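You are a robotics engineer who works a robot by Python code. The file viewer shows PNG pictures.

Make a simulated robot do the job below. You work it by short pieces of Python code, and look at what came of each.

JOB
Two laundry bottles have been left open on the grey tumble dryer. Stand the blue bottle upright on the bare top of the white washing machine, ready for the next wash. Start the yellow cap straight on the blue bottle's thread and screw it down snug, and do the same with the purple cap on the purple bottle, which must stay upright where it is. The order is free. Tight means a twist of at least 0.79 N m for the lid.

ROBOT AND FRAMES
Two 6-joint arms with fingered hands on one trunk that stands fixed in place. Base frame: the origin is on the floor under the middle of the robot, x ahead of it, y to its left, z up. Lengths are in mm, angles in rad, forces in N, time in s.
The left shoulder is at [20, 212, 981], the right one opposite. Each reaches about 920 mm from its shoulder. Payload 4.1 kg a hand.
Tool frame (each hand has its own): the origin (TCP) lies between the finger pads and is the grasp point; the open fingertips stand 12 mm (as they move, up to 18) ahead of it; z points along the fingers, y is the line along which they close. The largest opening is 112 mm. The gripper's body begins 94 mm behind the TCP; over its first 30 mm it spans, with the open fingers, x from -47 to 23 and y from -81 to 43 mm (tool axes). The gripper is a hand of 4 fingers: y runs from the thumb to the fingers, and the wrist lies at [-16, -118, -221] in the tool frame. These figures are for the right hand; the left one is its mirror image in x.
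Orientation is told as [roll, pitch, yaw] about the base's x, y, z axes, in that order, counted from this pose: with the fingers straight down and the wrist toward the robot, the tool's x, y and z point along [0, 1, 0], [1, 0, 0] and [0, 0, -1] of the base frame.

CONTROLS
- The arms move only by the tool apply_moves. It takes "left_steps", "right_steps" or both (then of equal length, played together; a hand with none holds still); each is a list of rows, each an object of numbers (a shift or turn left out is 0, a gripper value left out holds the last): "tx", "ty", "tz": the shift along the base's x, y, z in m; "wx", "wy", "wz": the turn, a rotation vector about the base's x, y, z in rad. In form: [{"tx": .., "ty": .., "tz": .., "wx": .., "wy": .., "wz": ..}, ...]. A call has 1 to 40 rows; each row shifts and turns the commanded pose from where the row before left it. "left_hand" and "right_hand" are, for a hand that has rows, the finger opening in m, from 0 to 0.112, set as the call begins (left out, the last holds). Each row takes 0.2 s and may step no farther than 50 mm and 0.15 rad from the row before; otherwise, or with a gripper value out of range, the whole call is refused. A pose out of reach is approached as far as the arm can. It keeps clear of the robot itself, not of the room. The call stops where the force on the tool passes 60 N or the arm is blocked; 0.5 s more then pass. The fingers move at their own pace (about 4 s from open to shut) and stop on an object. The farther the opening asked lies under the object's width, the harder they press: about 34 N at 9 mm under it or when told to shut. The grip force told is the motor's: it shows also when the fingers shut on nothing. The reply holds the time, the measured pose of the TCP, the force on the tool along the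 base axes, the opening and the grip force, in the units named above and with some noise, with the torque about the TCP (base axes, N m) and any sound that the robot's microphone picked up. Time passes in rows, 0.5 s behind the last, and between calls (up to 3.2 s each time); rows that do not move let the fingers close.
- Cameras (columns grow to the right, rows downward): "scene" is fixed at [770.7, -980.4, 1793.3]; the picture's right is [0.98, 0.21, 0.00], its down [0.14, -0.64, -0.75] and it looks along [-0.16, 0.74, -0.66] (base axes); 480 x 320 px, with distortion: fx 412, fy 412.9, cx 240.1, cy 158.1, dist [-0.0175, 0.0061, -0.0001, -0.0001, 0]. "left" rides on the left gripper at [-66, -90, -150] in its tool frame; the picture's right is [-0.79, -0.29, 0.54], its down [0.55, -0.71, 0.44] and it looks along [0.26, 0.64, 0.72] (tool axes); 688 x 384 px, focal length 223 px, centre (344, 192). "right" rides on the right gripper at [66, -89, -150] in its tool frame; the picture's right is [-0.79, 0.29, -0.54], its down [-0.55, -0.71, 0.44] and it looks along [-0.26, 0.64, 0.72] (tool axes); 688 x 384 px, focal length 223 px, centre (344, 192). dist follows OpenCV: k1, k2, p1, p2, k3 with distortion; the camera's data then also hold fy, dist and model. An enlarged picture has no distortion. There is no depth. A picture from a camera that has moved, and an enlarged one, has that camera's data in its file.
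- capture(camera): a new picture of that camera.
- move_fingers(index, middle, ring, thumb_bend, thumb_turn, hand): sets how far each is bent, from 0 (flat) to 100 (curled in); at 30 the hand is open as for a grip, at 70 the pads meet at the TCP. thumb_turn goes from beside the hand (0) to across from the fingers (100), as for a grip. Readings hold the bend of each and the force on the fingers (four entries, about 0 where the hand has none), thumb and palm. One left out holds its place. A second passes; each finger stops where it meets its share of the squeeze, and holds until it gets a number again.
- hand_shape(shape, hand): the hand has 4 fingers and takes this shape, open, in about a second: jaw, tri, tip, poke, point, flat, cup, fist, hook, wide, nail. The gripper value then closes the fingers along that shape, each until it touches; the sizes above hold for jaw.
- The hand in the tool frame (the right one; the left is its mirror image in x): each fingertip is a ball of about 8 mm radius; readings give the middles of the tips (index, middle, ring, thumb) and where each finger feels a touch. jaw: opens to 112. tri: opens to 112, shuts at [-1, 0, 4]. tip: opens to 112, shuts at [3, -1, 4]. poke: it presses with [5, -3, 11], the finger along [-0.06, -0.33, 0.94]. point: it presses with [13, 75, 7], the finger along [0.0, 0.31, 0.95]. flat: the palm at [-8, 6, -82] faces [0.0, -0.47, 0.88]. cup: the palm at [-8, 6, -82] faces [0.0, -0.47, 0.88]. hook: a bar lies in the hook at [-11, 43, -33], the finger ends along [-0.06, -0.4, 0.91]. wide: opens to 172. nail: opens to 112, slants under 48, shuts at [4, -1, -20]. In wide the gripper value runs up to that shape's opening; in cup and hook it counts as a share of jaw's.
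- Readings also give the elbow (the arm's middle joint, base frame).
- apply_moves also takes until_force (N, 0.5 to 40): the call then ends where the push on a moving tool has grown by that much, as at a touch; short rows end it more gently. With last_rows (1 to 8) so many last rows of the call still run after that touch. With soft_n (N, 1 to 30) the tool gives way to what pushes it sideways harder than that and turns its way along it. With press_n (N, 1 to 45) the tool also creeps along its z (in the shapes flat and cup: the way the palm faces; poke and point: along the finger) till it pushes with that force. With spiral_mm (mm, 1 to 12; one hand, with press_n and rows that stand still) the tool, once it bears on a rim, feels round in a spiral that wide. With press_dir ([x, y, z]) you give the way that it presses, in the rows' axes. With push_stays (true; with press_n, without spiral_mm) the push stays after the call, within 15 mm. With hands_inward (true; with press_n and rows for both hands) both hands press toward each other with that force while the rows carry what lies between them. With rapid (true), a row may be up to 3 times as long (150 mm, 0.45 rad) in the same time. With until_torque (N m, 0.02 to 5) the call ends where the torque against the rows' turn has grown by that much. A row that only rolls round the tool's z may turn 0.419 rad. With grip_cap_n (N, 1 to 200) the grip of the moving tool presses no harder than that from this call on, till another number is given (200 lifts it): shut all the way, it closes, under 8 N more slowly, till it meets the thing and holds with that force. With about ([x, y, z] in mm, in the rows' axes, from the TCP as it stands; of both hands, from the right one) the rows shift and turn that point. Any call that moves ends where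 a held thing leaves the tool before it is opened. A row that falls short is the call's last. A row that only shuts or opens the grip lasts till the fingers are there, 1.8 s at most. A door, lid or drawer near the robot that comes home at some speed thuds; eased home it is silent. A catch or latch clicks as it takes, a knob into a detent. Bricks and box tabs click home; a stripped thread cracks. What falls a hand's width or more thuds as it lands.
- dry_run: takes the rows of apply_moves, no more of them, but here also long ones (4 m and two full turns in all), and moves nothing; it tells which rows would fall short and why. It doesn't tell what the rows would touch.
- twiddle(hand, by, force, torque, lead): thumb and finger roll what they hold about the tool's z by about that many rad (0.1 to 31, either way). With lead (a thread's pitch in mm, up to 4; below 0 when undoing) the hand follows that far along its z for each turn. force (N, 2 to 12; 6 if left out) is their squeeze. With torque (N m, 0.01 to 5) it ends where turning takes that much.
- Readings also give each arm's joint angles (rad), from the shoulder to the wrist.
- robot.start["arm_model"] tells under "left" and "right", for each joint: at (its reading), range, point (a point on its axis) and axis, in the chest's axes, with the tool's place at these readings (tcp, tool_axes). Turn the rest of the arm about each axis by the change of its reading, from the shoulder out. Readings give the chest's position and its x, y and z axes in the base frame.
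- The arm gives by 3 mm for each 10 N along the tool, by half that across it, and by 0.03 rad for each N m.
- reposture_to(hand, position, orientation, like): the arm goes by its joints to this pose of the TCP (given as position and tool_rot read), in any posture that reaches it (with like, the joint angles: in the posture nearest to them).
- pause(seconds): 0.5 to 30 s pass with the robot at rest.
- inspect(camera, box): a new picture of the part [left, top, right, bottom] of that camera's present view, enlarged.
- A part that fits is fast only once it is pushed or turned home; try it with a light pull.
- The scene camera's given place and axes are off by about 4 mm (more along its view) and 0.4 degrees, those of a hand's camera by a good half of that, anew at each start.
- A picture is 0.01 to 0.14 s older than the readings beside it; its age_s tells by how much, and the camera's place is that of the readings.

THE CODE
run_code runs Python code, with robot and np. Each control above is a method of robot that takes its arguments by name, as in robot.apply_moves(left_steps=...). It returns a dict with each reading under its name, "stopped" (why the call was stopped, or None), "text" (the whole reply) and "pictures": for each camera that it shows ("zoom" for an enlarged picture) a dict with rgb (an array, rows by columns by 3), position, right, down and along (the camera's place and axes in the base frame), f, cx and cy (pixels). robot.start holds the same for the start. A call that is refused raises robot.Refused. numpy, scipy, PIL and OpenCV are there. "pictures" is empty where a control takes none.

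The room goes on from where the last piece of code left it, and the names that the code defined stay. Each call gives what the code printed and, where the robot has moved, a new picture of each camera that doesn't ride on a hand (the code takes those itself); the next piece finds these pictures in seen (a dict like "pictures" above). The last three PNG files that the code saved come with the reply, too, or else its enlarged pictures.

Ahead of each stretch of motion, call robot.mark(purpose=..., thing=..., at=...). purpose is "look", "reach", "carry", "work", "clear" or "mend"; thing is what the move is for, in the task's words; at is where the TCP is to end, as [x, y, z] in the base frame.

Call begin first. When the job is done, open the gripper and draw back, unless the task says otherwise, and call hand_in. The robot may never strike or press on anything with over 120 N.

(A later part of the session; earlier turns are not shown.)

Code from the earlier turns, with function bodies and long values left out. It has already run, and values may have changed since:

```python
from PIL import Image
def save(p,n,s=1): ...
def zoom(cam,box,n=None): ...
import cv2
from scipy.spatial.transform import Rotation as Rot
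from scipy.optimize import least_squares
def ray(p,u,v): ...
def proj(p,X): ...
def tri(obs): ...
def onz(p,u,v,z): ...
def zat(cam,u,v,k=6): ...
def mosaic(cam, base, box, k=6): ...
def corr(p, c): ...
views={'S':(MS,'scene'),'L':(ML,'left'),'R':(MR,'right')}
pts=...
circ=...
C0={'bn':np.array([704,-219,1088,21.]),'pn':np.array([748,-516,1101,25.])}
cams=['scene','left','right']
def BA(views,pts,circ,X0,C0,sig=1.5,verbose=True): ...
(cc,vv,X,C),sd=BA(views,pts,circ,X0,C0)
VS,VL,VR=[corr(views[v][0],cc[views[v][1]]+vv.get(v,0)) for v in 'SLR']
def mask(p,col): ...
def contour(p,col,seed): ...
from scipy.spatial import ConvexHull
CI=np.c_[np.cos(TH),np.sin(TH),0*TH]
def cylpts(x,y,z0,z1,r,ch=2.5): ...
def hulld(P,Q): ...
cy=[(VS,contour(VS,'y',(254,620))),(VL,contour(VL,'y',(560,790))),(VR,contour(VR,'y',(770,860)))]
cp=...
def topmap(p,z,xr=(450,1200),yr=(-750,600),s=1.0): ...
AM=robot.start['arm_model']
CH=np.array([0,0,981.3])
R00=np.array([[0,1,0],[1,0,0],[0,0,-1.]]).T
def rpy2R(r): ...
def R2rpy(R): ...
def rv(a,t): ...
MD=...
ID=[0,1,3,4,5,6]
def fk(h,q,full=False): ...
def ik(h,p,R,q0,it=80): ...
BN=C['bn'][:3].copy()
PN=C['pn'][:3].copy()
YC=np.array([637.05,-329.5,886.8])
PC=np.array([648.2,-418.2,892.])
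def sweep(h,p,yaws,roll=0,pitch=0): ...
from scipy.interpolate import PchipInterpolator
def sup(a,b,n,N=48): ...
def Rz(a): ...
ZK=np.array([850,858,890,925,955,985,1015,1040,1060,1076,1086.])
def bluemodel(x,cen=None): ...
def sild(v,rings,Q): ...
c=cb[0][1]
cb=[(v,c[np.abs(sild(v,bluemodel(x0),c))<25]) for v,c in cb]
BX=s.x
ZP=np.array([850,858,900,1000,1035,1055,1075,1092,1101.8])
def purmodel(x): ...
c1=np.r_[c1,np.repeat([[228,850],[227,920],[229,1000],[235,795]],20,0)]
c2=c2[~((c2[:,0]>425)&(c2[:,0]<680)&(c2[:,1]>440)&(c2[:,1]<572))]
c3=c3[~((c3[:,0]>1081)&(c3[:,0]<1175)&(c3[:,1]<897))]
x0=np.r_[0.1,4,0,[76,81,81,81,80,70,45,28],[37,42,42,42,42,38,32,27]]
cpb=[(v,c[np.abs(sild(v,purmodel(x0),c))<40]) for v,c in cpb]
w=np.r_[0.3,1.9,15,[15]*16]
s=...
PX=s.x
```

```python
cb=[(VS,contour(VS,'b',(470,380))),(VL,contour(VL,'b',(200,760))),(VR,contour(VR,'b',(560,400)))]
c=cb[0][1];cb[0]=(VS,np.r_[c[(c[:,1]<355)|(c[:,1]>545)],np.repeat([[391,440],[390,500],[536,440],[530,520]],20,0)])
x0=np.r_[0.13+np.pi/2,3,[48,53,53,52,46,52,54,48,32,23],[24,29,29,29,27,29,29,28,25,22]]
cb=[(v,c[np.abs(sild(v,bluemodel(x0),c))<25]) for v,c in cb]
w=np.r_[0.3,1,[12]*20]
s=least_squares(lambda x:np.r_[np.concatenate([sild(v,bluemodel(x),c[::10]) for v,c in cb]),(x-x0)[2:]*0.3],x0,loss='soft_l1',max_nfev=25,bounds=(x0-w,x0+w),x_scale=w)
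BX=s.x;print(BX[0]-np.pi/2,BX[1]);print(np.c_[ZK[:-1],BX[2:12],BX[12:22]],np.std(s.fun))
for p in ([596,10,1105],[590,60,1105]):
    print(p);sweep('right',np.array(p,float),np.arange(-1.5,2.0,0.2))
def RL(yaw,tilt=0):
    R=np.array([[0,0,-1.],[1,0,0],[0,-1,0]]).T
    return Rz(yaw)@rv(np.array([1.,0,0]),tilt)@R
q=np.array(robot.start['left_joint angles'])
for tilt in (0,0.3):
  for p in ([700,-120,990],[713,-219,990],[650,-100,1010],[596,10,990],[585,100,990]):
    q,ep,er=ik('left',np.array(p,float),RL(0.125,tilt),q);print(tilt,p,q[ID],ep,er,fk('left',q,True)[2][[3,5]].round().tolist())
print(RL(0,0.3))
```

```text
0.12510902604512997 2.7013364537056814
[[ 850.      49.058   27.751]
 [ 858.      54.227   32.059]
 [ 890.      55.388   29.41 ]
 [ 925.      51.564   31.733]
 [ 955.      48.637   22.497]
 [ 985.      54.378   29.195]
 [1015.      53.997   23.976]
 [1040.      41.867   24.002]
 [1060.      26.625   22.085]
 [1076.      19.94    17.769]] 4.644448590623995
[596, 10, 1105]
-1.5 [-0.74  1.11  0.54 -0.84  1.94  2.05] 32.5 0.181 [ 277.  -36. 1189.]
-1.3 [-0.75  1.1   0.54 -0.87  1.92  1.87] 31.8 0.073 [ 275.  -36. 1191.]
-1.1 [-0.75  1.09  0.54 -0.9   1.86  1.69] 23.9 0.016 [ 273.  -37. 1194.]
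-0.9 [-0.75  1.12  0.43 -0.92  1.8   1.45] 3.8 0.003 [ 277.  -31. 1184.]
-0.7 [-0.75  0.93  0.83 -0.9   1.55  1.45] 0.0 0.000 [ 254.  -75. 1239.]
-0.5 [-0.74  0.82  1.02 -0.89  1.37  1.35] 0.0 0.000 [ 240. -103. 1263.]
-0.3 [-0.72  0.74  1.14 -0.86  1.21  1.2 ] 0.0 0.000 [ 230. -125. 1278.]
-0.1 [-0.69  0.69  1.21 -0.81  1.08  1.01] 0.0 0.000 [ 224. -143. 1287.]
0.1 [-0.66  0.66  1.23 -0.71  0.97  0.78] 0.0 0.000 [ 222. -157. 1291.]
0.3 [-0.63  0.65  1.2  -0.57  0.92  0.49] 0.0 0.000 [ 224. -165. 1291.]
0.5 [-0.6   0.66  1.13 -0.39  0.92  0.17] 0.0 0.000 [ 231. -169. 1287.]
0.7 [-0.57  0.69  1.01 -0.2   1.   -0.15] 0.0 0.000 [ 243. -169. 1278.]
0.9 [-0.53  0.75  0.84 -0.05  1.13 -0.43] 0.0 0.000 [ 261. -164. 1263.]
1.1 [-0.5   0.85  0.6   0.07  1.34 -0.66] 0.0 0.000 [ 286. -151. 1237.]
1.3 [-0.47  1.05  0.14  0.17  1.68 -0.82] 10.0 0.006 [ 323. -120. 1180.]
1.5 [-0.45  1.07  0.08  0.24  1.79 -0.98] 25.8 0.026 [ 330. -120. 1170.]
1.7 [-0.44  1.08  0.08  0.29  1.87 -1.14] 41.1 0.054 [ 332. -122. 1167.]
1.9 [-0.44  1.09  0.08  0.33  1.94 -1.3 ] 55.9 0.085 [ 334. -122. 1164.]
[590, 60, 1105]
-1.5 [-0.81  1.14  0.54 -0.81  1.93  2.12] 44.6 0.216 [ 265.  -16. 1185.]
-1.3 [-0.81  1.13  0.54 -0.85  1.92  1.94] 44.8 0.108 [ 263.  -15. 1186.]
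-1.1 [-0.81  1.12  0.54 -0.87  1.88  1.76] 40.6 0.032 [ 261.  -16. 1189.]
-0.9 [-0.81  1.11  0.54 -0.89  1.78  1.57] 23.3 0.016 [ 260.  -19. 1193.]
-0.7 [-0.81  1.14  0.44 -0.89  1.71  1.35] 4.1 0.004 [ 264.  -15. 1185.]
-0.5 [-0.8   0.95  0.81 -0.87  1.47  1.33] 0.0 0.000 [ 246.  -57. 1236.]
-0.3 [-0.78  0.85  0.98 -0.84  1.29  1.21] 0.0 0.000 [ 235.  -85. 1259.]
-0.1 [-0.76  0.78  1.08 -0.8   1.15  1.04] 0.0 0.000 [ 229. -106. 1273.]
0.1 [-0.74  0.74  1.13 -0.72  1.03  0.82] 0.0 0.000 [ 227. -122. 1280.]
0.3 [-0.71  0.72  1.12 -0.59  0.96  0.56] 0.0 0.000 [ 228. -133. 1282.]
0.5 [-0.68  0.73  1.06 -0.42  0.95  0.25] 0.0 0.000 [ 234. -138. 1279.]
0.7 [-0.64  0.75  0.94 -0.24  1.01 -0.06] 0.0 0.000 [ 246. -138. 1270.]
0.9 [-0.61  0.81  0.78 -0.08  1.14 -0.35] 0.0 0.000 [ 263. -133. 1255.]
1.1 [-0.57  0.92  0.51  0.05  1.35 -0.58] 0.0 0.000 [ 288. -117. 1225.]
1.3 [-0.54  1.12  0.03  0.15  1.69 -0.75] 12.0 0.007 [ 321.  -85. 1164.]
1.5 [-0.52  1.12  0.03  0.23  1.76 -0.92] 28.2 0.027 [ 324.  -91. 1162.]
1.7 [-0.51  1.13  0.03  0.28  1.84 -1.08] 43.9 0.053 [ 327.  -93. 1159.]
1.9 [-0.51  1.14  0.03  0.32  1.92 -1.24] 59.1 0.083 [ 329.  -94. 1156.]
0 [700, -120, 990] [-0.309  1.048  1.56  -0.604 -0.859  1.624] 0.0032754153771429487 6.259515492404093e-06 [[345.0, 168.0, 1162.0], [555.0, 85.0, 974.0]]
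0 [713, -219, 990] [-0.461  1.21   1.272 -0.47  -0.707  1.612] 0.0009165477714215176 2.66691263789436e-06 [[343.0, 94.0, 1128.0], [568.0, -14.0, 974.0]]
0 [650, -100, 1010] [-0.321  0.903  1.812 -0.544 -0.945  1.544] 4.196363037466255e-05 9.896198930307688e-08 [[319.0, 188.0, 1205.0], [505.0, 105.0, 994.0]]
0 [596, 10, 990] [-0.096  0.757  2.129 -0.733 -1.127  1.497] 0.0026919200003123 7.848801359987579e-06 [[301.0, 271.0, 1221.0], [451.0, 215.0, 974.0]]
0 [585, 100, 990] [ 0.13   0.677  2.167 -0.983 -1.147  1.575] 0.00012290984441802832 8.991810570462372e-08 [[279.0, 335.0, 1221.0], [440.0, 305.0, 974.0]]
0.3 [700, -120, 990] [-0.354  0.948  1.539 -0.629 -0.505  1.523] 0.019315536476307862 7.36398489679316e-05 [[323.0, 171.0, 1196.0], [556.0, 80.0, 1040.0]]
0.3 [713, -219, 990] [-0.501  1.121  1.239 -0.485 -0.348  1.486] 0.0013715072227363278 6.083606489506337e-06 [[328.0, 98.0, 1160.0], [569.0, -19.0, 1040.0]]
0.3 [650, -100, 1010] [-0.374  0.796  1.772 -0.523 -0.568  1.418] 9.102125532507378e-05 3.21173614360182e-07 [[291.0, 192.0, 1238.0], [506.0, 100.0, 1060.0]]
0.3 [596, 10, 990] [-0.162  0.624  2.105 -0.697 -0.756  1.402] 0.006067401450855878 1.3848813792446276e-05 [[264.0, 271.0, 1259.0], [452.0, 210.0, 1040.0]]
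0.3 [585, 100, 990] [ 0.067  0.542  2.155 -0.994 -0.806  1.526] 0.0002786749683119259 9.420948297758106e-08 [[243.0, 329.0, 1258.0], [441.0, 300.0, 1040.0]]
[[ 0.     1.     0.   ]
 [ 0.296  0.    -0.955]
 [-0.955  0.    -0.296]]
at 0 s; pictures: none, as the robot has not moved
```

```python
from scipy.interpolate import BSpline
last=dict(robot.start)
def pose(h,r=None):
    r=last if r is None else r
    return np.array(r[h+'_position'],float),rpy2R(r[h+'_tool_rot'])
CMD={h:pose(h) for h in ('left','right')}
def dense(start,wps,N=400):
    W=[start]+list(wps);n=len(W);k=min(2,n-1)
    t=np.r_[[0]*k,np.linspace(0,1,n-k+1),[1]*k]
    Q=[Rot.from_matrix(w[1]).as_quat() for w in W]
    for i in range(1,n):
        if Q[i]@Q[i-1]<0: Q[i]=-Q[i]
    u=np.linspace(0,1,N)
    return BSpline(t,np.array([w[0] for w in W],float),k)(u),Rot.from_quat(BSpline(t,np.array(Q),k)(u))
def cost(P,Rs,v,w):
    return np.r_[0,np.cumsum(np.maximum(np.linalg.norm(np.diff(P,axis=0),axis=1)/v,(Rs[1:]*Rs[:-1].inv()).magnitude()/w)+1e-9)]
def prof(n,e=2):
    i=np.arange(n)+0.5;w=np.minimum(1,np.minimum(i+.2,n-i+.2)/max(e,1e-6));return np.r_[0,np.cumsum(w)/w.sum()]
def torows(ps):
    rows=[]
    for (p0,R0_),(p1,R1) in zip(ps[:-1],ps[1:]):
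        d=(p1-p0)/1000;w=Rot.from_matrix(R1@R0_.T).as_rotvec()
        rows.append(dict(tx=float(d[0]),ty=float(d[1]),tz=float(d[2]),wx=float(w[0]),wy=float(w[1]),wz=float(w[2])))
    return rows
def plan(left=None,right=None,v=42,w=0.13,e=2,n=None,delay={}):
    D={h:dense(CMD[h],x) for h,x in (('left',left),('right',right)) if x}
    Cs={h:cost(*D[h],v[h] if isinstance(v,dict) else v,w) for h in D}
    if n is None: n=max(int(np.ceil(Cs[h][-1]+e*0.85))+delay.get(h,0) for h in D)
    out={}
    for h in D:
        s=np.r_[[0]*delay.get(h,0),prof(n-delay.get(h,0),e)]*Cs[h][-1];P,Rs=D[h];Q=Rs.as_quat()
        out[h]=[(np.array([np.interp(x,Cs[h],P[:,j]) for j in range(3)]),Rot.from_quat([np.interp(x,Cs[h],Q[:,j]) for j in range(4)]).as_matrix()) for x in s]
    return out
def chk(pl,every=2):
    for h in pl:
        q=np.array(last[h+'_joint angles'])
        for i,(p,R) in enumerate(pl[h]):
            q,ep,er=ik(h,p,R,q)
            if i%every==0 or i==len(pl[h])-1 or ep>0.5: print(h[0],i,p.round(),q[ID].round(2),'%.1f'%ep,'wrist',fk(h,q,True)[2][5].round())
    print(robot.dry_run(**{h+'_steps':torows(pl[h]) for h in pl})['text'])
def show(r,hs=('left','right'),keys=('position','tool_rot','contact_force','ft_torque','opening','grasp_force','bend','finger forces','fingertips')):
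    print('t',r['time'],'stopped:',r['stopped'])
    for h in hs: print(h,{k:np.array(r[h+'_'+k]).tolist() for k in keys if h+'_'+k in r})
    for l in r['text'].split('\n'):
        if l.split(':')[0] not in robot.start: print('  >',l)
def go(pl,still=0,quiet=False,**kw):
    global last
    r=robot.apply_moves(**{h+'_steps':torows(pl[h])+[{}]*still for h in pl},**kw);last=r
    for h in pl:
        CMD[h]=pl[h][-1] if (r['stopped'] is None and not any(k in kw for k in ('press_n','soft_n'))) else pose(h)
    if not quiet: show(r,list(pl))
    return r
RLg=RL(0.125,0.1);BG=np.array([BN[0],BN[1],972.])
hdir=np.array([np.sin(0.125),-np.cos(0.125),0])
RY=rpy2R([0,0,-0.3])
pl=plan(left=[(BG-hdir*215+[-60,0,60],RL(0.05,0.35)),(BG-hdir*100+[0,0,5],RLg)],right=[(YC+[-40,0,190],RY),(YC+[0,0,55],RY)])
chk(pl)
```

```text
l 0 [ 321.    5. 1289.] [-1.16  0.16  1.36 -0.58  1.45  0.7 ] 0.0 wrist [ 217.   63. 1510.]
l 2 [ 358.    4. 1258.] [-1.03  0.12  1.5  -0.52  1.22  0.75] 0.0 wrist [ 255.   87. 1472.]
l 4 [ 416.   -1. 1209.] [-0.82  0.12  1.66 -0.4   0.85  0.76] 0.0 wrist [ 314.  123. 1403.]
l 6 [ 473.   -9. 1161.] [-0.63  0.19  1.75 -0.17  0.52  0.65] 0.0 wrist [ 368.  150. 1326.]
l 8 [ 531.  -20. 1114.] [-0.46  0.34  1.68  0.4   0.34  0.2 ] 0.0 wrist [ 418.  165. 1241.]
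l 10 [ 589.  -39. 1065.] [-0.28  0.54  1.54  1.2   0.38 -0.5 ] 0.0 wrist [ 467.  163. 1151.]
l 12 [ 646.  -67. 1019.] [-0.17  0.78  1.41  1.72  0.51 -0.91] 0.0 wrist [ 513.  141. 1064.]
l 14 [ 693. -109.  983.] [-0.16  1.02  1.23  1.99  0.6  -1.05] 0.0 wrist [550.  97. 994.]
l 15 [ 700. -119.  977.] [-0.17  1.06  1.19  2.02  0.61 -1.06] 0.0 wrist [556.  86. 983.]
r 0 [ 328. -374. 1257.] [-0.46 -0.26  1.59 -0.75  1.45  0.67] 0.0 wrist [ 212. -347. 1478.]
r 2 [ 361. -368. 1235.] [-0.38 -0.21  1.63 -0.73  1.33  0.67] 0.0 wrist [ 244. -342. 1456.]
r 4 [ 415. -359. 1195.] [-0.29 -0.11  1.68 -0.73  1.14  0.69] 0.0 wrist [ 298. -335. 1417.]
r 6 [ 468. -351. 1154.] [-0.22  0.01  1.71 -0.75  0.99  0.72] 0.0 wrist [ 350. -328. 1375.]
r 8 [ 518. -344. 1110.] [-0.16  0.13  1.71 -0.79  0.85  0.77] 0.0 wrist [ 400. -322. 1331.]
r 10 [ 564. -337. 1062.] [-0.11  0.27  1.7  -0.86  0.73  0.84] 0.0 wrist [ 447. -317. 1283.]
r 12 [ 605. -332. 1008.] [-0.06  0.4   1.68 -0.96  0.62  0.93] 0.0 wrist [ 487. -312. 1230.]
r 14 [ 633. -330.  953.] [-0.    0.51  1.69 -1.12  0.51  1.08] 0.0 wrist [ 516. -310. 1174.]
r 15 [ 637. -330.  942.] [ 0.01  0.53  1.7  -1.16  0.49  1.12] 0.0 wrist [ 519. -310. 1163.]
every row is in reach
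left fingertips at the last pose, as now bent (base frame): [[763.0, -116.0, 988.0], [764.0, -114.0, 965.0], [763.0, -107.0, 943.0], [637.0, -129.0, 976.0]]
right fingertips at the last pose, as now bent (base frame): [[701.0, -337.0, 937.0], [696.0, -359.0, 937.0], [689.0, -381.0, 941.0], [577.0, -311.0, 939.0]]
at 0 s; pictures: scene
```

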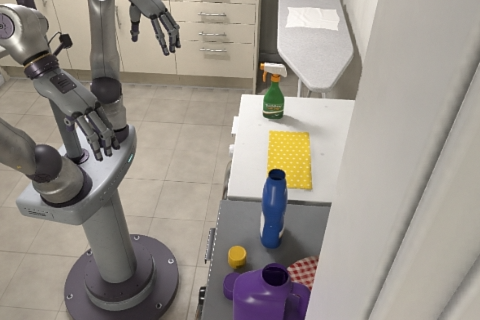

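```python
def follow(h,q,ps):
    worst=0
    for p,R in ps:
        q,ep,er=ik(h,p,R,q);worst=max(worst,ep)
    return q,worst
def seg(a,wps,N=25):
    P,Rs=dense(a,wps,N);return list(zip(P,Rs.as_matrix()))
q,w_=follow('left',np.array(last['left_joint angles']),pl['left'])
a=pl['left'][-1]
BP=np.array([598,25,972.])
Rw=RL(-0.1,0.0);tipw=np.array([692,-474,975.]);Pw=tipw-Rw@np.array([0,118,-23])
for b in [(BG,RLg),(BP,RLg),(BP-hdir*90,RLg),(np.array([430,90,990.]),RLg),(np.array([440,-200,990.]),Rw),(Pw+[-30,30,0],Rw),(Pw,Rw)]:
    q,w_=follow('left',q,seg(a,[b]));a=b;print(b[0].round(),q[ID],round(w_,1),fk('left',q,True)[2][[3,5]].round().tolist())
# right: slanted grips at purple neck
def RS(yaw,beta,gam=0):
    # tool z tilted by beta about tool y (index side up)
    return Rz(yaw)@R00@rv(np.array([1.,0,0]),gam)@rv(np.array([0,1.,0]),beta)
print(RS(0,1.0))
for beta in (0.7,0.85,1.0,1.2,1.45):
    print('beta',beta)
    q0=ik('right',PN+[-100,0,20],RS(-1.2,beta),np.array([0.1,0.8,0,1.2,-1.0,0.8,1.0]))[0]
    res={}
    for seq in (np.arange(-1.3,0.2,0.1),np.arange(-1.4,-2.9,-0.1)):
        q=q0.copy()
        for y in seq:
            q,ep,er=ik('right',PN+[0,0,22],RS(y,beta),q)
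            if ep<0.5: res[round(y,1)]=q[ID].round(2)
    ks=sorted(res)
    for k in ks[:1]+ks[len(ks)//2:len(ks)//2+1]+ks[-1:]: print('  ',k,res[k])
```

```text
[ 713. -219.  972.] [-0.316  1.229  0.929  2.062  0.464 -1.   ] 0.0 [[365.0, 137.0, 1105.0], [568.0, -13.0, 978.0]]
[598.  25. 972.] [ 0.102  0.768  1.746  1.994  0.894 -1.287] 0.0 [[303.0, 322.0, 1199.0], [453.0, 230.0, 978.0]]
[587. 114. 972.] [ 0.268  0.7    1.722  1.775  0.963 -1.137] 0.0 [[278.0, 368.0, 1202.0], [442.0, 320.0, 978.0]]
[430.  90. 990.] [ 0.348  0.475  2.329  1.918  1.109 -1.551] 0.0 [[210.0, 385.0, 1253.0], [285.0, 295.0, 996.0]]
[ 440. -200.  990.] [-0.342  0.886  2.061  2.439  1.122 -1.627] 0.0 [[313.0, 185.0, 1212.0], [345.0, 32.0, 973.0]]
[ 542. -455.  975.] [-0.671  1.431  0.855  2.454  0.503 -1.233] 0.0 [[313.0, -1.0, 1076.0], [447.0, -223.0, 958.0]]
[ 572. -485.  975.] [-0.752  1.661  0.222  1.596  0.234 -0.286] 0.1 [[289.0, -48.0, 1002.0], [477.0, -253.0, 959.0]]
[[ 0.     1.     0.   ]
 [ 0.54   0.     0.841]
 [ 0.841  0.    -0.54 ]]
beta 0.7
beta 0.85
   -1.8 [ 0.05  0.87  0.7  -1.28  1.06  2.32]
   -1.4 [ 0.15  0.67  1.   -1.14  0.62  2.05]
   -1.0 [ 0.23  0.82  0.42 -0.21  0.79  0.93]
beta 1.0
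   -2.0 [ 0.03  0.91  0.76 -1.48  1.16  2.69]
   -1.4 [ 0.23  0.59  1.26 -1.59  0.42  2.6 ]
   -0.9 [0.31 0.8  0.45 0.13 0.72 0.69]
beta 1.2
   -2.1 [ 0.04  1.    0.28  1.65 -1.19 -0.65]
   -1.7 [ 0.15  0.68  0.87  1.66 -0.7  -0.55]
   -1.3 [ 0.41  0.59  1.02  2.57 -0.12 -1.54]
beta 1.45
   -2.2 [ 0.01  1.05  0.37  1.37 -1.23 -0.25]
   -1.4 [ 0.23  0.61  1.16  0.78 -0.37  0.43]
   -0.7 [ 0.58  0.84  0.87 -1.66 -0.75  2.69]
at 0 s; pictures: none, as the robot has not moved
```

```python
robot.mark(purpose='reach',thing='blue bottle and yellow cap',at=[float(x) for x in BG])
r=robot.hand_shape(shape='tri',hand='right');last=r;show(r,['right'])
r=go(pl,right_hand=0.074,left_hand=0.100)
print(r['left_joint angles'],r['right_joint angles'])
def cap(cam):
    global last
    r=robot.capture(camera=cam);return r['pictures'][cam]
L1=cap('left');R1=cap('right');save(L1,'l.png',2);save(R1,'r.png',2)
```

```text
t 0.9 stopped: None
right {'position': [327.8, -373.6, 1257.1], 'tool_rot': [0.001, 0.0, -0.367], 'contact_force': [-0.6, -0.8, -0.2], 'ft_torque': [0.03, -0.01, 0.01], 'opening': 111.8, 'grasp_force': 0.3, 'bend': [30.0, 30.0, 90.0, 30.0, 97.0], 'finger forces': [0.0, 0.0, 0.0, 0.1, 0.0, 0.0], 'fingertips': [[11.4, 62.2, 3.5], [-11.2, 64.6, 3.6], [-27.2, -18.1, -38.0], [0.0, -63.8, 1.8]]}
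t 4.4 stopped: None
left {'position': [699.8, -118.1, 976.3], 'tool_rot': [-1.473, -0.004, 0.126], 'contact_force': [-0.1, 0.6, 0.0], 'ft_torque': [-0.01, 0.0, 0.02], 'opening': 101.1, 'grasp_force': 0.1, 'bend': [34.0, 34.0, 34.0, 34.0, 98.0], 'finger forces': [0.0, 0.0, 0.0, 0.0, 0.0, 0.0], 'fingertips': [[-10.8, 57.0, 4.1], [10.4, 57.2, 3.8], [34.3, 58.3, -0.6], [-0.6, -59.5, 3.1]]}
right {'position': [636.1, -328.6, 941.2], 'tool_rot': [-0.008, 0.002, -0.302], 'contact_force': [-0.7, -0.1, 0.6], 'ft_torque': [-0.01, -0.01, -0.01], 'opening': 76.1, 'grasp_force': 0.2, 'bend': [44.0, 44.0, 93.0, 42.0, 99.0], 'finger forces': [0.1, 0.0, 0.0, 0.0, 0.0, 0.1], 'fingertips': [[10.1, 43.6, 4.6], [-11.6, 45.0, 4.7], [-27.3, -21.3, -45.1], [-0.3, -45.8, 3.9]]}
  > left joints allow a turn about the tool's z of: [1.222, -0.175]
  > right joints allow a turn about the tool's z of: [1.571, -0.175]
[-0.166, 1.058, 0.0, 1.201, 2.035, 0.621, -1.072] [0.007, 0.532, 0.0, 1.693, -1.157, 0.504, 1.115]
at 4 s; pictures: scene, l.png, r.png
```

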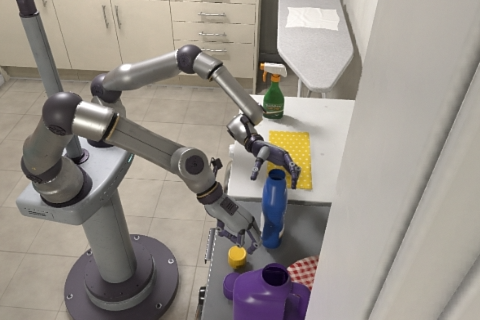

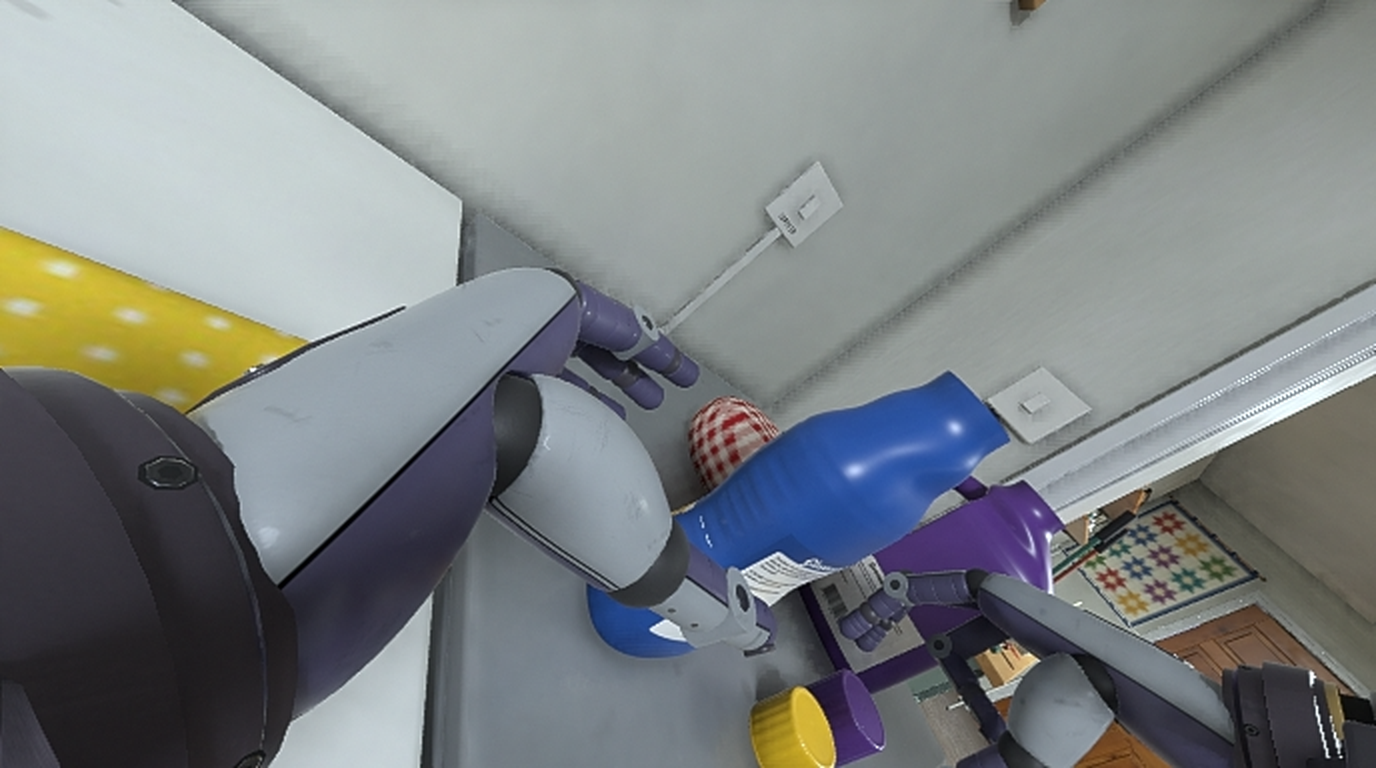

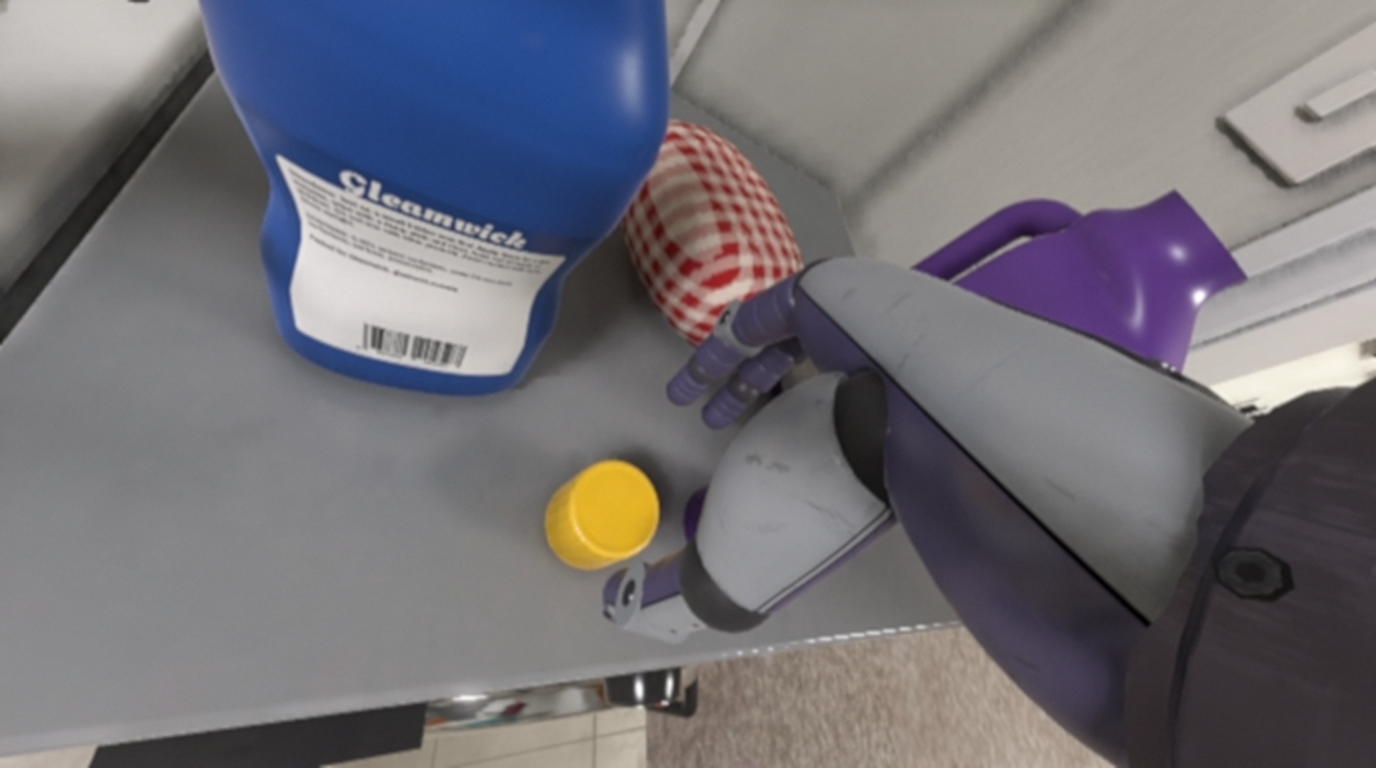

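```python
ML1=mosaic('left',L1,[330,170,560,384]);MR1=mosaic('right',R1,[120,60,360,300]);MR1b=mosaic('right',R1,[530,70,645,170])
def ov(p,cam,sets,cyl=[],col=(0,255,0),c=None):
    v=corr(p,cc[cam] if c is None else c);im=np.ascontiguousarray(p['rgb'].astype('uint8')).copy()
    for r in sets: cv2.polylines(im,[(proj(v,r)*16).round().astype('int32')],True,col,1,cv2.LINE_AA,4)
    for r in cyl:
        P=proj(v,r);cv2.polylines(im,[(P[ConvexHull(P).vertices]*16).round().astype('int32')],True,(255,0,0),1,cv2.LINE_AA,4)
    return im
sets=[BN+21.9*CI,PN+25.87*CI];cyl=[cylpts(637.05,-329.5,850.3,886.8,23.84),cylpts(648.2,-418.2,849.8,892,26.6)]
Image.fromarray(ov(ML1,'left',sets,cyl)).save('a.png');Image.fromarray(ov(MR1,'right',sets[1:],cyl)).save('b.png');Image.fromarray(ov(MR1b,'right',sets[1:],cyl)).save('c.png')
for m in (L1,ML1,R1,MR1,MR1b): print(m['position'],m['along'])
```

```text
[ 593.1   12.4 1056.2] [ 0.727 -0.605 -0.325]
[ 593.1   12.4 1056.2] [ 0.727 -0.605 -0.325]
[ 572.7 -239.1 1091.3] [ 0.534 -0.441 -0.721]
[ 572.7 -239.1 1091.3] [ 0.534 -0.441 -0.721]
[ 572.7 -239.1 1091.3] [ 0.534 -0.441 -0.721]
at 4 s; pictures: a.png, b.png, c.png
```

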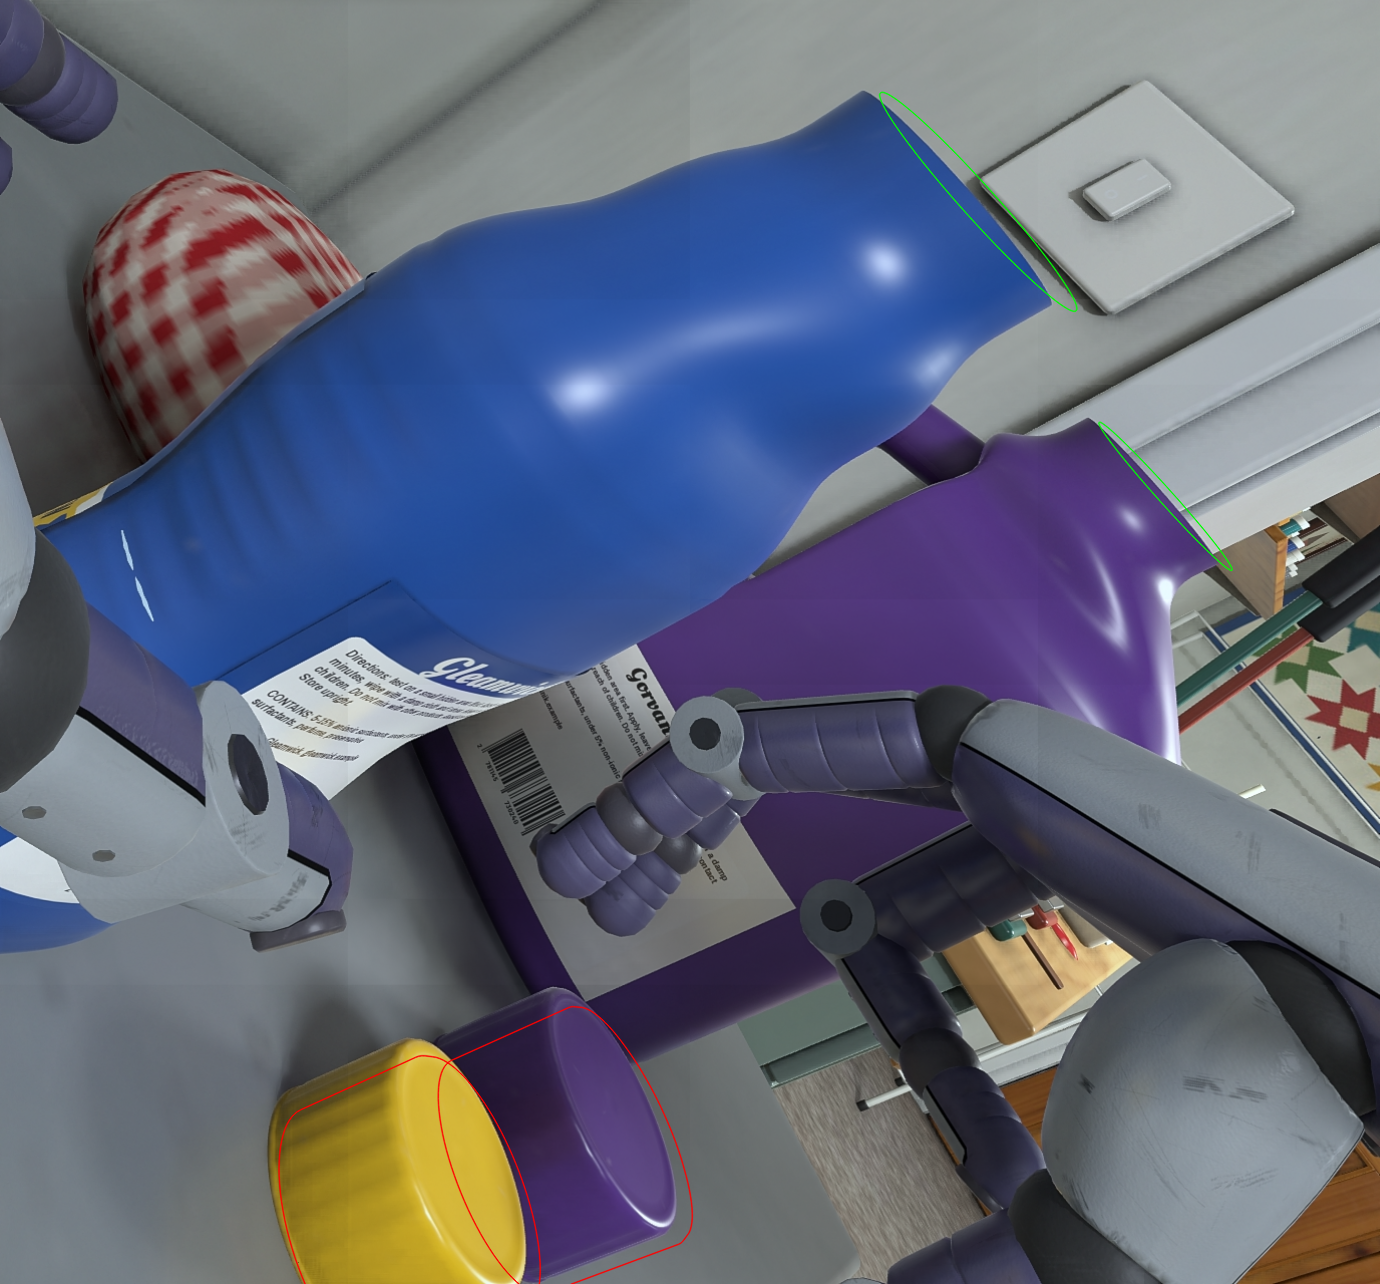

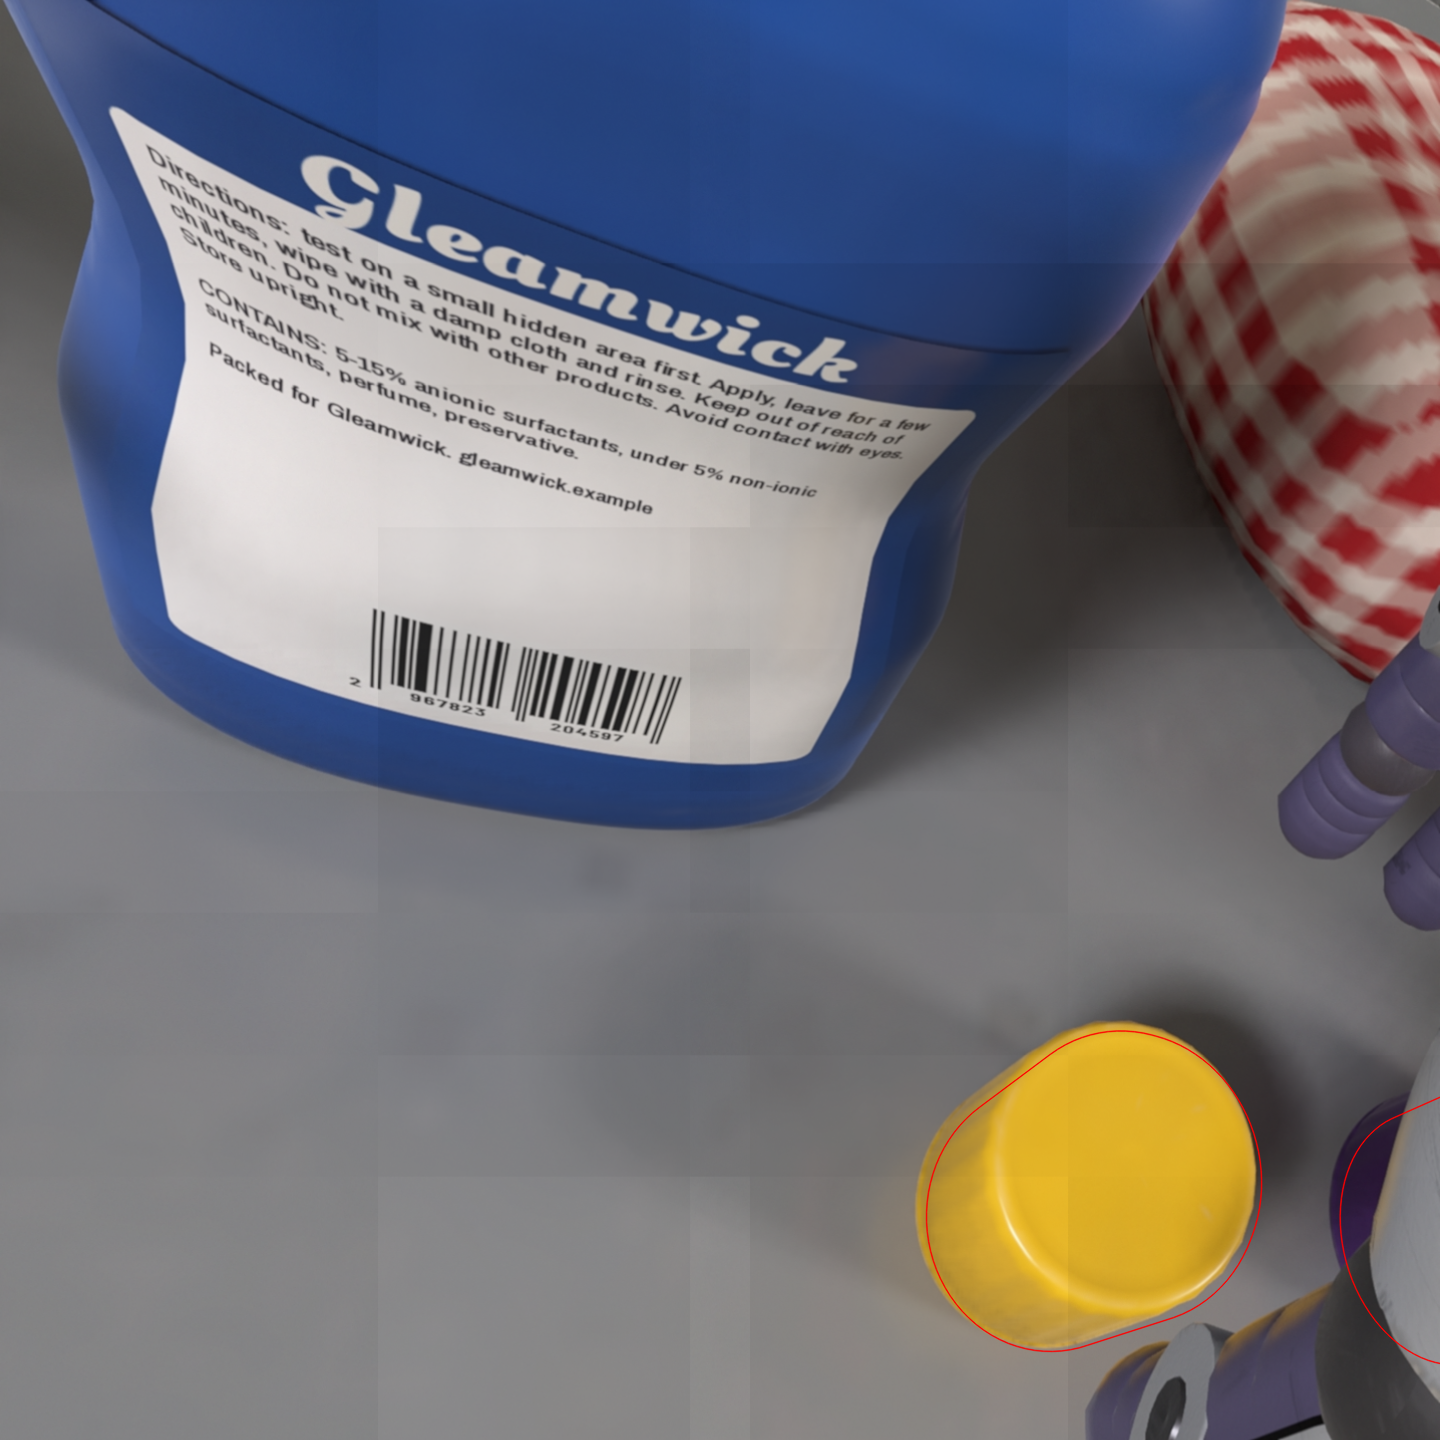

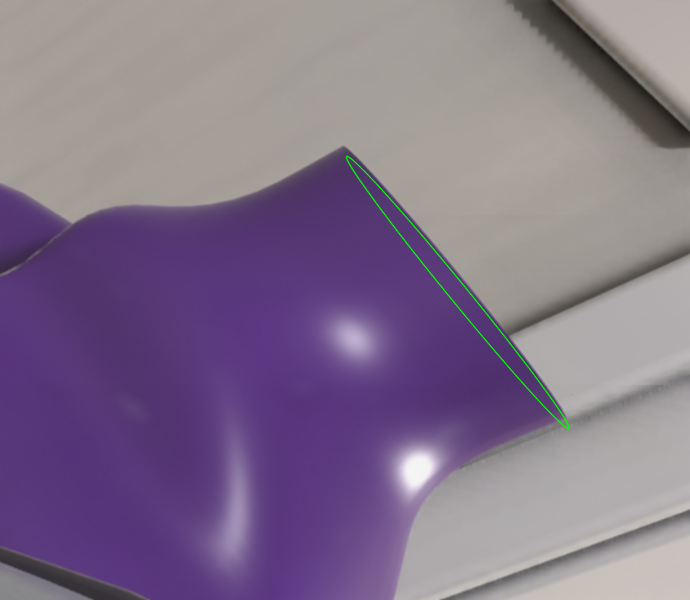

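```python
views.update({'L1':(ML1,'left'),'R1':(MR1,'right')})
def cv_(uv,a,b): return (np.array(uv,float)-[a['cx'],a['cy']])*b['f']/a['f']+[b['cx'],b['cy']]
pts['bl_TL'].update({'R1':(112,108),'L1':(358,638)});pts['bl_TR'].update({'R1':(974,412)});pts['bl_BL'].update({'R1':(171,624)})
pts['bl_BR']={'R':(646,702),'R1':(808,756)}
pts['pl_BR'].update({'L1':(584,1002)})
pts['bc_TL']={'L':(327,917),'R':(488,633),'R1':(374,609)};pts['bc_TR']={'L':(367,860),'R':(592,659),'R1':(681,677)}
ends={'bn':{'L1':[(863,91),(1051,303)]},'pn':{'L1':[(1088,418),(1219,565)],'R1':[cv_((343,146),MR1b,MR1),cv_((566,420),MR1b,MR1)]}}
def inb(c,p,m=3): return c[(c[:,0]>m)&(c[:,1]>m)&(c[:,0]<p['rgb'].shape[1]-m)&(c[:,1]<p['rgb'].shape[0]-m)]
cyls={'yc':{'S':cy[0][1],'L':cy[1][1],'R':cy[2][1],'L1':inb(contour(ML1,'y',(400,1150)),ML1),'R1':contour(MR1,'y',(1100,1150))},
      'pc':{'S':cp[0][1],'L':cp[1][1],'R':cp[2][1],'L1':np.array([(480,1018),(556,988),(610,1034),(660,1130),(676,1200),(664,1230),(600,1254)]*6,float)}}
Y0={'yc':np.array([637,-329.5,850,886.8,23.84]),'pc':np.array([648.2,-418.2,850,892,26.6])}
def endres(P,uvs):
    a,b=np.array(uvs[0],float),np.array(uvs[1],float);d=(b-a)/np.linalg.norm(b-a);s=P@d
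    def soft(sg):
        w=np.exp((sg*s-np.max(sg*s))/0.15);return (P*w[:,None]).sum(0)/w.sum()
    return np.r_[soft(-1)-a,soft(1)-b]
TH2=np.linspace(0,2*np.pi,241);CI2=np.c_[np.cos(TH2),np.sin(TH2),0*TH2]
def circres(P,L_):
    es=[]
    for uv in L_:
        i=np.argmin((((P[:-1]+P[1:])/2-uv)**2).sum(1));t=P[i+1]-P[i];t/=np.linalg.norm(t);d=np.array(uv)-P[i];es.append(t[0]*d[1]-t[1]*d[0])
    return np.array(es)
def BA2(verbose=True,sig=1.5):
    pk=list(pts);ck=list(C0);yk=list(cyls);vk=[v for v in views if views[v][1]!='scene']
    X0={k:tri([(corr(views[v][0],cc[views[v][1]]),*uv) for v,uv in o.items()])[0] for k,o in pts.items()}
    x0=np.r_[np.concatenate([cc[c] for c in cams]),np.zeros(6*len(vk)),np.concatenate([X0[k] for k in pk]),np.concatenate([C0[k] for k in ck]),np.concatenate([Y0[k] for k in yk])]
    def unpack(x):
        out=[];o=0
        for ks,n in ((cams,6),(vk,6),(pk,3),(ck,4),(yk,5)):
            out.append({k:x[o+n*i:o+n*i+n] for i,k in enumerate(ks)});o+=n*len(ks)
        return out
    def res(x,lab=None):
        cc_,vv,X,C,Y=unpack(x);r=[]
        V={v:corr(p,cc_[c]+vv.get(v,0)) for v,(p,c) in views.items()}
        def add(k,v,e,s):
            r.extend(e/s)
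            if lab is not None: lab.append('%s/%s %.1f'%(k,v,np.sqrt(np.mean(e**2))))
        for c in cams: r.extend(cc_[c]/(np.array([4,4,6,.007,.007,.007]) if c=='scene' else np.array([2.2,2.2,3,.004,.004,.004])))
        for v in vk: r.extend(vv[v]/np.array([.4,.4,.4,.001,.001,.001]))
        for k in pk:
            for v,uv in pts[k].items(): add(k,v,proj(V[v],X[k])[0]-uv,sig*(3 if k[0] in 'dh' else 1))
        for k in ck:
            for v,L_ in circ.get(k,{}).items(): add(k,v,circres(proj(V[v],C[k][:3]+C[k][3]*CI2),L_),sig)
            for v,L_ in ends.get(k,{}).items(): add(k,v,endres(proj(V[v],C[k][:3]+C[k][3]*CI2[:-1]),L_),sig)
        for k in yk:
            for v,c in cyls[k].items():
                c=c[np.linspace(0,len(c)-1,40).astype(int)];add(k,v,hulld(proj(V[v],cylpts(*Y[k])),c)+0.5,sig*2)
        return np.array(r)
    s=least_squares(res,x0,x_scale='jac',loss='soft_l1',f_scale=2,max_nfev=30)
    lab=[];res(s.x,lab)
    if verbose: print(', '.join(lab))
    return unpack(s.x),unpack(np.sqrt(np.diag(np.linalg.inv(s.jac.T@s.jac))))
(cc,vv,X,C,Y),sd=BA2()
print(cc,sd[0]);print(vv);print(C,sd[3]);print(Y,sd[4]);print(X)
```

```text
bl_TL/L 1.8, bl_TL/R 1.1, bl_TL/R1 0.4, bl_TL/L1 0.4, bl_TR/L 0.2, bl_TR/R 0.5, bl_TR/R1 0.1, bl_BL/L 0.4, bl_BL/R 0.6, bl_BL/R1 0.3, bl_BR/R 0.1, bl_BR/R1 0.1, pl_TR/L 0.4, pl_TR/R 0.4, pl_BR/L 0.4, pl_BR/R 0.9, pl_BR/L1 0.4, dFL/L 0.3, dFL/R 0.7, dFL/S 1.3, dFR/L 0.3, dFR/R 0.4, hnd1/L 2.4, hnd1/R 2.2, hnd1/S 4.9, knob/L 0.1, knob/R 0.1, bc_TL/L 0.3, bc_TL/R 0.7, bc_TL/R1 0.2, bc_TR/L 2.1, bc_TR/R 0.5, bc_TR/R1 0.3, bn/S 0.3, bn/L 0.9, bn/R 0.6, bn/L1 0.6, pn/S 0.7, pn/L 0.5, pn/R 0.4, pn/L1 0.2, pn/R1 0.5, yc/S 1.2, yc/L 0.7, yc/R 1.1, yc/L1 9.0, yc/R1 2.0, pc/S 0.8, pc/L 1.6, pc/R 2.0, pc/L1 1.3
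{'scene': array([ 3.623, -2.71 , -0.33 ,  0.   ,  0.012, -0.009]), 'left': array([ 0.214,  0.292, -4.141, -0.   , -0.001, -0.   ]), 'right': array([ 2.299,  0.566,  4.085, -0.001, -0.001,  0.001])} {'scene': array([2.746, 2.665, 2.557, 0.003, 0.002, 0.003]), 'left': array([1.175, 1.092, 1.892, 0.002, 0.002, 0.002]), 'right': array([1.055, 1.384, 1.705, 0.002, 0.002, 0.002])}
{'L': array([-0.   ,  0.   ,  0.065, -0.   , -0.   ,  0.   ]), 'R': array([-0.038, -0.074, -0.095,  0.   , -0.   , -0.   ]), 'L1': array([ 0.007,  0.009, -0.127,  0.   ,  0.   , -0.   ]), 'R1': array([ 0.106,  0.093,  0.157, -0.   ,  0.   ,  0.   ])}
{'bn': array([ 715.303, -219.576, 1085.43 ,   21.868]), 'pn': array([ 754.421, -517.262, 1101.412,   26.026])} {'bn': array([1.948, 0.959, 0.994, 0.128]), 'pn': array([2.015, 1.169, 1.157, 0.12 ])}
{'yc': array([ 639.591, -330.804,  847.74 ,  884.835,   23.959]), 'pc': array([ 651.519, -420.061,  848.083,  888.855,   27.909])} {'yc': array([1.99 , 1.169, 1.251, 1.223, 0.113]), 'pc': array([2.016, 1.233, 1.41 , 1.273, 0.15 ])}
{'bl_TL': array([ 684.755, -184.542,  970.386]), 'bl_TR': array([ 696.104, -262.192,  969.593]), 'bl_BL': array([ 683.8  , -182.658,  882.466]), 'bl_BR': array([ 695.445, -264.811,  881.291]), 'pl_TR': array([ 686.671, -487.814,  943.06 ]), 'pl_BR': array([ 687.357, -488.765,  866.207]), 'dFL': array([ 541.933, -120.947,  844.751]), 'dFR': array([ 612.339, -697.586,  852.842]), 'hnd1': array([ 537.952, -168.845,  769.44 ]), 'knob': array([ 555.296, -415.25 ,  778.313]), 'bc_TL': array([ 682.48 , -206.454,  905.208]), 'bc_TR': array([ 686.087, -242.815,  907.434])}
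at 4 s; pictures: none, as the robot has not moved
```

```python
BN=C['bn'][:3].copy();PN=C['pn'][:3].copy()
BG=np.array([715.0,-219.5,968.])-hdir*2
YG=np.array([639.4,-330.3,875.])
robot.mark(purpose='reach',thing='blue bottle and yellow cap',at=[float(x) for x in YG])
pl=plan(left=[(BG,RLg)],right=[(YG+[0,0,30],RY),(YG,RY)],v=24)
r=go(pl,right_hand=0.062,left_hand=0.078)
L2=cap('left');R2=cap('right');save(L2,'l.png',2);save(R2,'r.png',2)
```

```text
t 6.1 stopped: None
left {'position': [712.9, -217.5, 966.9], 'tool_rot': [-1.475, -0.004, 0.126], 'contact_force': [0.0, -0.5, 0.3], 'ft_torque': [0.02, 0.01, 0.0], 'opening': 80.6, 'grasp_force': 0.0, 'bend': [42.0, 42.0, 42.0, 41.0, 99.0], 'finger forces': [0.0, 0.1, 0.1, 0.0, 0.0, 0.0], 'fingertips': [[-10.0, 46.7, 5.1], [10.8, 47.4, 3.3], [32.7, 47.0, 0.1], [-0.6, -48.5, 4.7]]}
right {'position': [639.6, -330.2, 874.3], 'tool_rot': [-0.005, 0.0, -0.304], 'contact_force': [-0.2, 0.1, 0.5], 'ft_torque': [-0.01, -0.02, 0.0], 'opening': 62.4, 'grasp_force': 0.1, 'bend': [48.0, 48.0, 94.0, 46.0, 100.0], 'finger forces': [0.1, 0.0, 0.0, 0.1, 0.0, 0.1], 'fingertips': [[9.4, 37.5, 4.5], [-10.8, 38.7, 4.0], [-27.3, -21.3, -45.1], [-0.1, -39.0, 3.8]]}
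  > left joints allow a turn about the tool's z of: [0.873, 0.0]
  > right joints allow a turn about the tool's z of: [1.571, -0.175]
at 6 s; pictures: scene, l.png, r.png
```

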